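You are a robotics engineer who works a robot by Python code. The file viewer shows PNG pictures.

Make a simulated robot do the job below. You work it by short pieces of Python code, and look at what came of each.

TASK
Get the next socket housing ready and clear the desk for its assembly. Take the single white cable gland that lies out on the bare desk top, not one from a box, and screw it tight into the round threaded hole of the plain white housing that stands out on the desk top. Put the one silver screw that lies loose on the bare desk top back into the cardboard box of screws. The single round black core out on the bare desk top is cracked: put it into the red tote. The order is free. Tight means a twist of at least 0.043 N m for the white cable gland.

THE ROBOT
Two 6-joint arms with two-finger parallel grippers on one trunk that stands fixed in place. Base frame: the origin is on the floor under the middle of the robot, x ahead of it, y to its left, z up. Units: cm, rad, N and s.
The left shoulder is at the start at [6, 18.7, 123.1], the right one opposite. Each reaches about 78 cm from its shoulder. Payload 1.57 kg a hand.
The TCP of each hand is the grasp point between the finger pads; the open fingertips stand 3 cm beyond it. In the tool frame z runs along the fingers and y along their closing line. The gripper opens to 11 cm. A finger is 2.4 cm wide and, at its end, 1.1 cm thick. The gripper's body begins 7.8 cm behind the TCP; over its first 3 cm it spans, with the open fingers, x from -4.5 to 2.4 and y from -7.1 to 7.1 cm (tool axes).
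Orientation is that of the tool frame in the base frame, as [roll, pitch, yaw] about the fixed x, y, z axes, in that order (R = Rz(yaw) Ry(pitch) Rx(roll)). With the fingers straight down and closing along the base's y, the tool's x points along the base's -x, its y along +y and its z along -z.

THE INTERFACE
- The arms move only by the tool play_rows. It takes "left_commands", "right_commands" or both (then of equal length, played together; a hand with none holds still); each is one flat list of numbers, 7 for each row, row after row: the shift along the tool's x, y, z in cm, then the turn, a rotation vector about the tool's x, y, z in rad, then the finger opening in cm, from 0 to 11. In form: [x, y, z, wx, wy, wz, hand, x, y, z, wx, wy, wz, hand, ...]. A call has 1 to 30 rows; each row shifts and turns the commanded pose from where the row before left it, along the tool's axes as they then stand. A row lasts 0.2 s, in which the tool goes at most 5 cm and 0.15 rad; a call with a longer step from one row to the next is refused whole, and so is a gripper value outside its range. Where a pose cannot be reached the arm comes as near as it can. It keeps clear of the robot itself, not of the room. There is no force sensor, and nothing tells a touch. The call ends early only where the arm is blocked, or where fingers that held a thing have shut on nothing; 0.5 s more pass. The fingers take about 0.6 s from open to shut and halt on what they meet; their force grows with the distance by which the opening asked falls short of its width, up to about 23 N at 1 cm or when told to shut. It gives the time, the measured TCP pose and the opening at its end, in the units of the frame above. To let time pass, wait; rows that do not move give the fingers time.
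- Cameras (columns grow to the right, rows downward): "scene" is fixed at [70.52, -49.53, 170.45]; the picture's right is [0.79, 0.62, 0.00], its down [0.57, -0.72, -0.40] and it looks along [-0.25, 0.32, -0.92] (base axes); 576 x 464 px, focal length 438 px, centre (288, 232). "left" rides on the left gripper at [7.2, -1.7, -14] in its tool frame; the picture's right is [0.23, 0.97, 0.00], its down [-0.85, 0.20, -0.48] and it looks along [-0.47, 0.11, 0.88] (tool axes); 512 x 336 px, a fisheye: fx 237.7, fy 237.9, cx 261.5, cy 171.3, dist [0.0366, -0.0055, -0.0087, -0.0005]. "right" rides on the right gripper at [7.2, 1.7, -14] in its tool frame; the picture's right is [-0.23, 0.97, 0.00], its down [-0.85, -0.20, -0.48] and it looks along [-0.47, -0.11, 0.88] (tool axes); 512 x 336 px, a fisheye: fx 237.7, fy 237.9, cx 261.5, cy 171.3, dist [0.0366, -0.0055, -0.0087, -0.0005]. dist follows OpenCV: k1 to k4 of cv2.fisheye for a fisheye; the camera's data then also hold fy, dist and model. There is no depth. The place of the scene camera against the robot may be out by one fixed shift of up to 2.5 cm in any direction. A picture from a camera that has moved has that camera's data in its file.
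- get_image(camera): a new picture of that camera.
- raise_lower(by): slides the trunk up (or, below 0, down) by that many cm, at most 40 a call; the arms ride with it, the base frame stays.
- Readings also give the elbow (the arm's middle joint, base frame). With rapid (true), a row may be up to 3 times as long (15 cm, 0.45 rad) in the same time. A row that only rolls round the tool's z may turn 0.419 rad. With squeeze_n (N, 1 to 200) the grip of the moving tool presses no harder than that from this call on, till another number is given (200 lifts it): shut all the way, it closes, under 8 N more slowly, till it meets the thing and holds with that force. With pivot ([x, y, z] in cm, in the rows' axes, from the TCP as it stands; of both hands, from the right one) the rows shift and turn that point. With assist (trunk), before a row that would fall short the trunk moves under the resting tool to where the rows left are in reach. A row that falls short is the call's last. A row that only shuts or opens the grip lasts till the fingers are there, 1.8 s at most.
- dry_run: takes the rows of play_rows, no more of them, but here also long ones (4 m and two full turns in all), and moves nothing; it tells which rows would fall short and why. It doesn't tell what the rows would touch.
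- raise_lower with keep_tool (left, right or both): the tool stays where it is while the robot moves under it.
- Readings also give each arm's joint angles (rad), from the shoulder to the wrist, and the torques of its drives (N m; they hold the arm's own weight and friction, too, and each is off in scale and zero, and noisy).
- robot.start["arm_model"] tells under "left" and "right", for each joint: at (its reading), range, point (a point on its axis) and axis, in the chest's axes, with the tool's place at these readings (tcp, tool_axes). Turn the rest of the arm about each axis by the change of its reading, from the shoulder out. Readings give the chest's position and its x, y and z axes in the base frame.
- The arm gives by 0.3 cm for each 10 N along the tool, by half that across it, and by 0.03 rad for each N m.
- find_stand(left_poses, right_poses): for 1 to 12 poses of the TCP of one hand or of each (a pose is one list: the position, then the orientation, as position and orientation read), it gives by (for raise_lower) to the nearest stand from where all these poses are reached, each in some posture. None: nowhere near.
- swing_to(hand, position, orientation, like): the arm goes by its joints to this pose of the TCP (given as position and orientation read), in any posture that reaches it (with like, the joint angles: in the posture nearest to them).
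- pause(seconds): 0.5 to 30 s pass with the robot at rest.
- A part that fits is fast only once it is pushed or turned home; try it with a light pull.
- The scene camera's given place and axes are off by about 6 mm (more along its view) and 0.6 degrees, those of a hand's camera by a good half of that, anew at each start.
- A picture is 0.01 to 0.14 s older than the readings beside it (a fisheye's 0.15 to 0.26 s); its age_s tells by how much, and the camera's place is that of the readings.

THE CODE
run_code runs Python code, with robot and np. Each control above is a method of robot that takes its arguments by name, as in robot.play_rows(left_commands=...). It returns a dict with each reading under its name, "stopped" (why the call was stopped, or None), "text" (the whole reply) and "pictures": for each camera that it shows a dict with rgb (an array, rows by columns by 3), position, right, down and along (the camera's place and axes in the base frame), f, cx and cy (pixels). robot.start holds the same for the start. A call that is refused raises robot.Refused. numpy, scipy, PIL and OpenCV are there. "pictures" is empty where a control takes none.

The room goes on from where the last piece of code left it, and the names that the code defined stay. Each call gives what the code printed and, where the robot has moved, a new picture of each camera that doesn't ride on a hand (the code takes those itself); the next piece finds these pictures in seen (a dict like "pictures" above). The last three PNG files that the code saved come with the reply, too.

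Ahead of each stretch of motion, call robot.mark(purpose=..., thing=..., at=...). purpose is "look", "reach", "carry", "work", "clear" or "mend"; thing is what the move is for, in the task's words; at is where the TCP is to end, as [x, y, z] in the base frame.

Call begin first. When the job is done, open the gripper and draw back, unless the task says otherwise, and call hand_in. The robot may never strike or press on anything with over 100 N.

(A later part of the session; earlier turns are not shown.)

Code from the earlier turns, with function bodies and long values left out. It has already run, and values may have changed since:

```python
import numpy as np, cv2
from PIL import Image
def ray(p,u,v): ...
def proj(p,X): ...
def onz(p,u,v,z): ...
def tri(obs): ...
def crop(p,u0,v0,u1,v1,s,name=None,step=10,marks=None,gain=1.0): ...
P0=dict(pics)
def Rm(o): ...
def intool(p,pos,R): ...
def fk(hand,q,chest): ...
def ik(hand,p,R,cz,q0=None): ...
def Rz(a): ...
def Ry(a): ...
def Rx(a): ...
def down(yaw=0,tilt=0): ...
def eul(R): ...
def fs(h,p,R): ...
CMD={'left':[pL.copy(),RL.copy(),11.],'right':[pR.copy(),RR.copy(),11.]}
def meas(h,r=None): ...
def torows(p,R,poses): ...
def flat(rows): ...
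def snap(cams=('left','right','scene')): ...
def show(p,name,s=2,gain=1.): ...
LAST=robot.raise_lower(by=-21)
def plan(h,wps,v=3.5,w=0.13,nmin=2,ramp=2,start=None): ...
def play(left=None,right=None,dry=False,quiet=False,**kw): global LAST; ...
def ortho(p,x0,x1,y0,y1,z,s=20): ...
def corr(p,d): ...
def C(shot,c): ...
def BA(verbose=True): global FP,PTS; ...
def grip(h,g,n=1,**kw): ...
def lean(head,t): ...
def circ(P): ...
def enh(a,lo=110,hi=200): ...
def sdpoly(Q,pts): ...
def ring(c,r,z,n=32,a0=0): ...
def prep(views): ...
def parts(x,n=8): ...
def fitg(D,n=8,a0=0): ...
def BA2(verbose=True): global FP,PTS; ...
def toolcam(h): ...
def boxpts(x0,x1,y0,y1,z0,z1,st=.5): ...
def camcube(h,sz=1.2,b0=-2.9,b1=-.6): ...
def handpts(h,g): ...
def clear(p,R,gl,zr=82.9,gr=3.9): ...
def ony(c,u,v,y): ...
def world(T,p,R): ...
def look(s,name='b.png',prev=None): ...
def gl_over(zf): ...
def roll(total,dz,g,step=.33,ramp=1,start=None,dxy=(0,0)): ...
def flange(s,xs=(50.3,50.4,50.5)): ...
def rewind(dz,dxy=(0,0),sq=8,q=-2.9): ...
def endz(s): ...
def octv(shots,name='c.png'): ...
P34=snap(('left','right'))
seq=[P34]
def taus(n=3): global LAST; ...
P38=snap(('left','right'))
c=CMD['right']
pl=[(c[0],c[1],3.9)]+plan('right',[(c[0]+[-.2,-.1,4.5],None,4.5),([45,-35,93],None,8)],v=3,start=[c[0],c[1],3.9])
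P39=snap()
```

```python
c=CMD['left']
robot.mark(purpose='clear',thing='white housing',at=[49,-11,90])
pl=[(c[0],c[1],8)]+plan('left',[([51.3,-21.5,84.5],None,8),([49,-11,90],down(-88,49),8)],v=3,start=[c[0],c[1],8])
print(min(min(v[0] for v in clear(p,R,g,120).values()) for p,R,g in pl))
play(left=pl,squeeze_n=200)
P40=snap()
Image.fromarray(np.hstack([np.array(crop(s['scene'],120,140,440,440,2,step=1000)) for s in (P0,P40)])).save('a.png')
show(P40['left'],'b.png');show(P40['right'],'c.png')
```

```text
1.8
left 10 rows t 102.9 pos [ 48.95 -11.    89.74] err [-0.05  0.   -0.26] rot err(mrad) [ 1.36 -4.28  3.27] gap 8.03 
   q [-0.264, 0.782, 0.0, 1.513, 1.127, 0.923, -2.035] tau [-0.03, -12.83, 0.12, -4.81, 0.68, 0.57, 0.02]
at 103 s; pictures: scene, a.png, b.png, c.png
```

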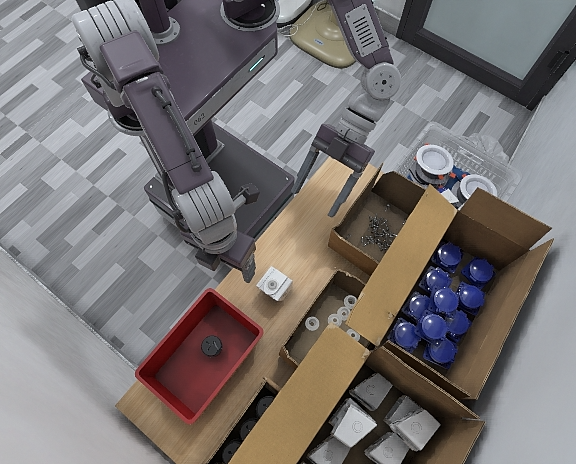

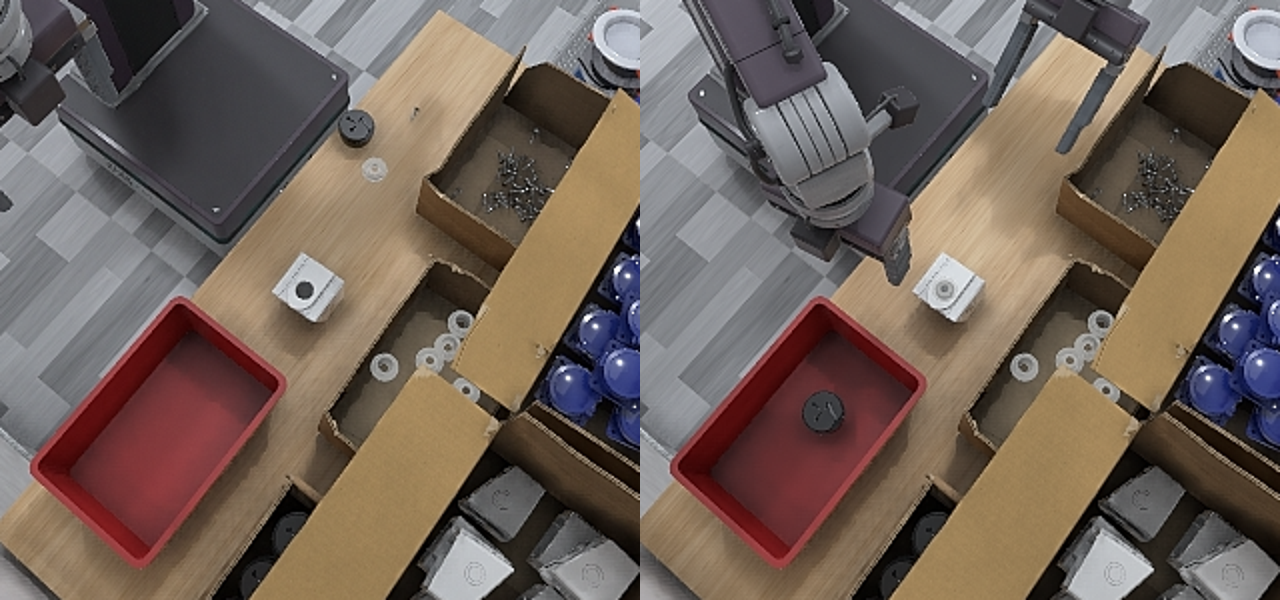

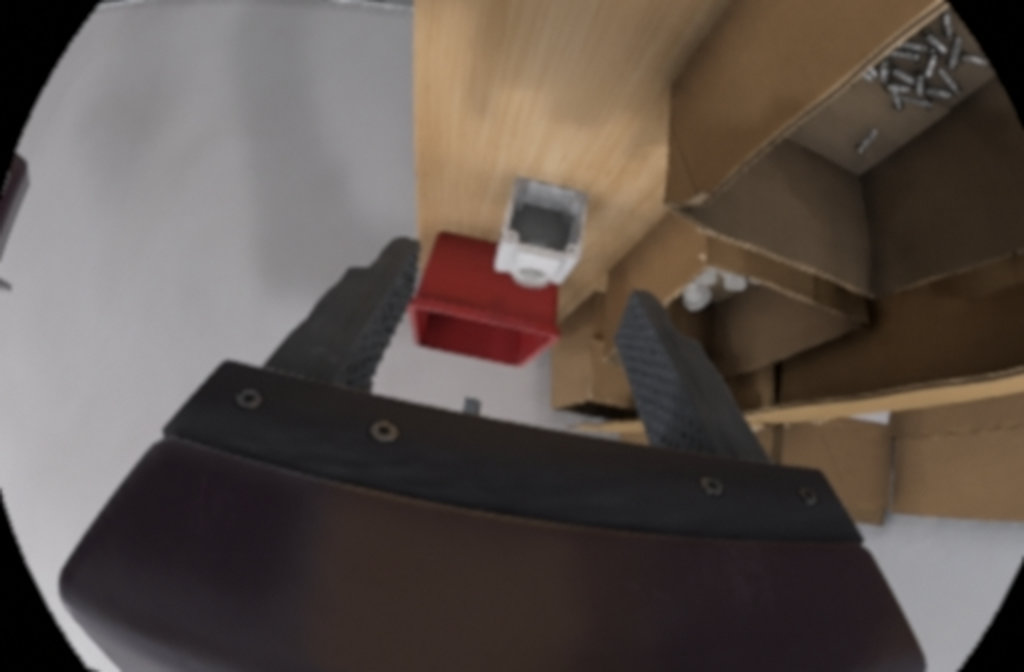

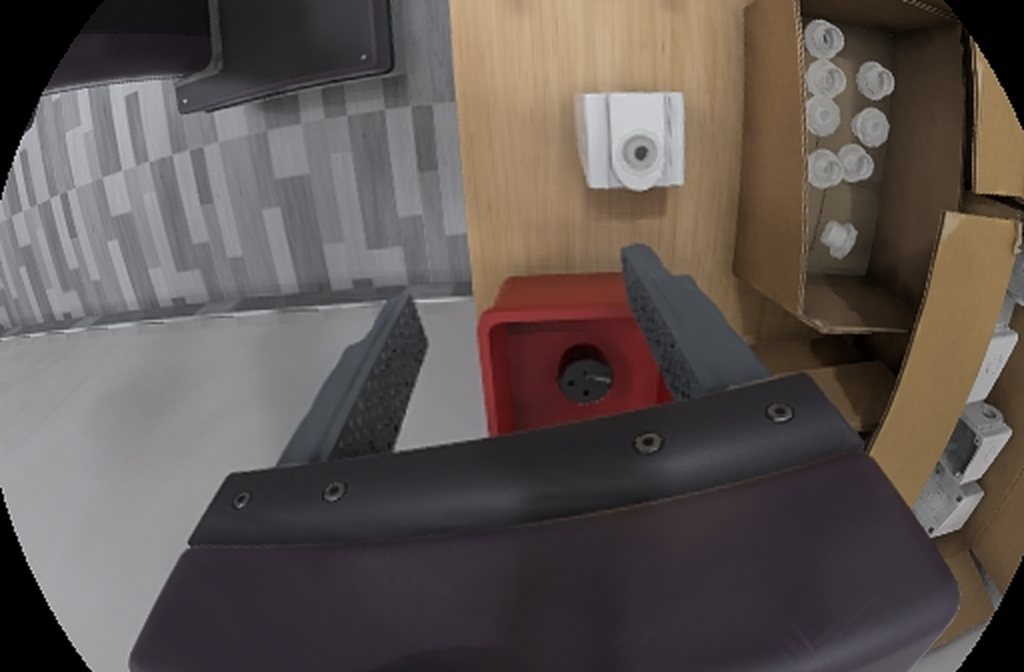

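Request:
hand_in()

```text
Handed in.
```

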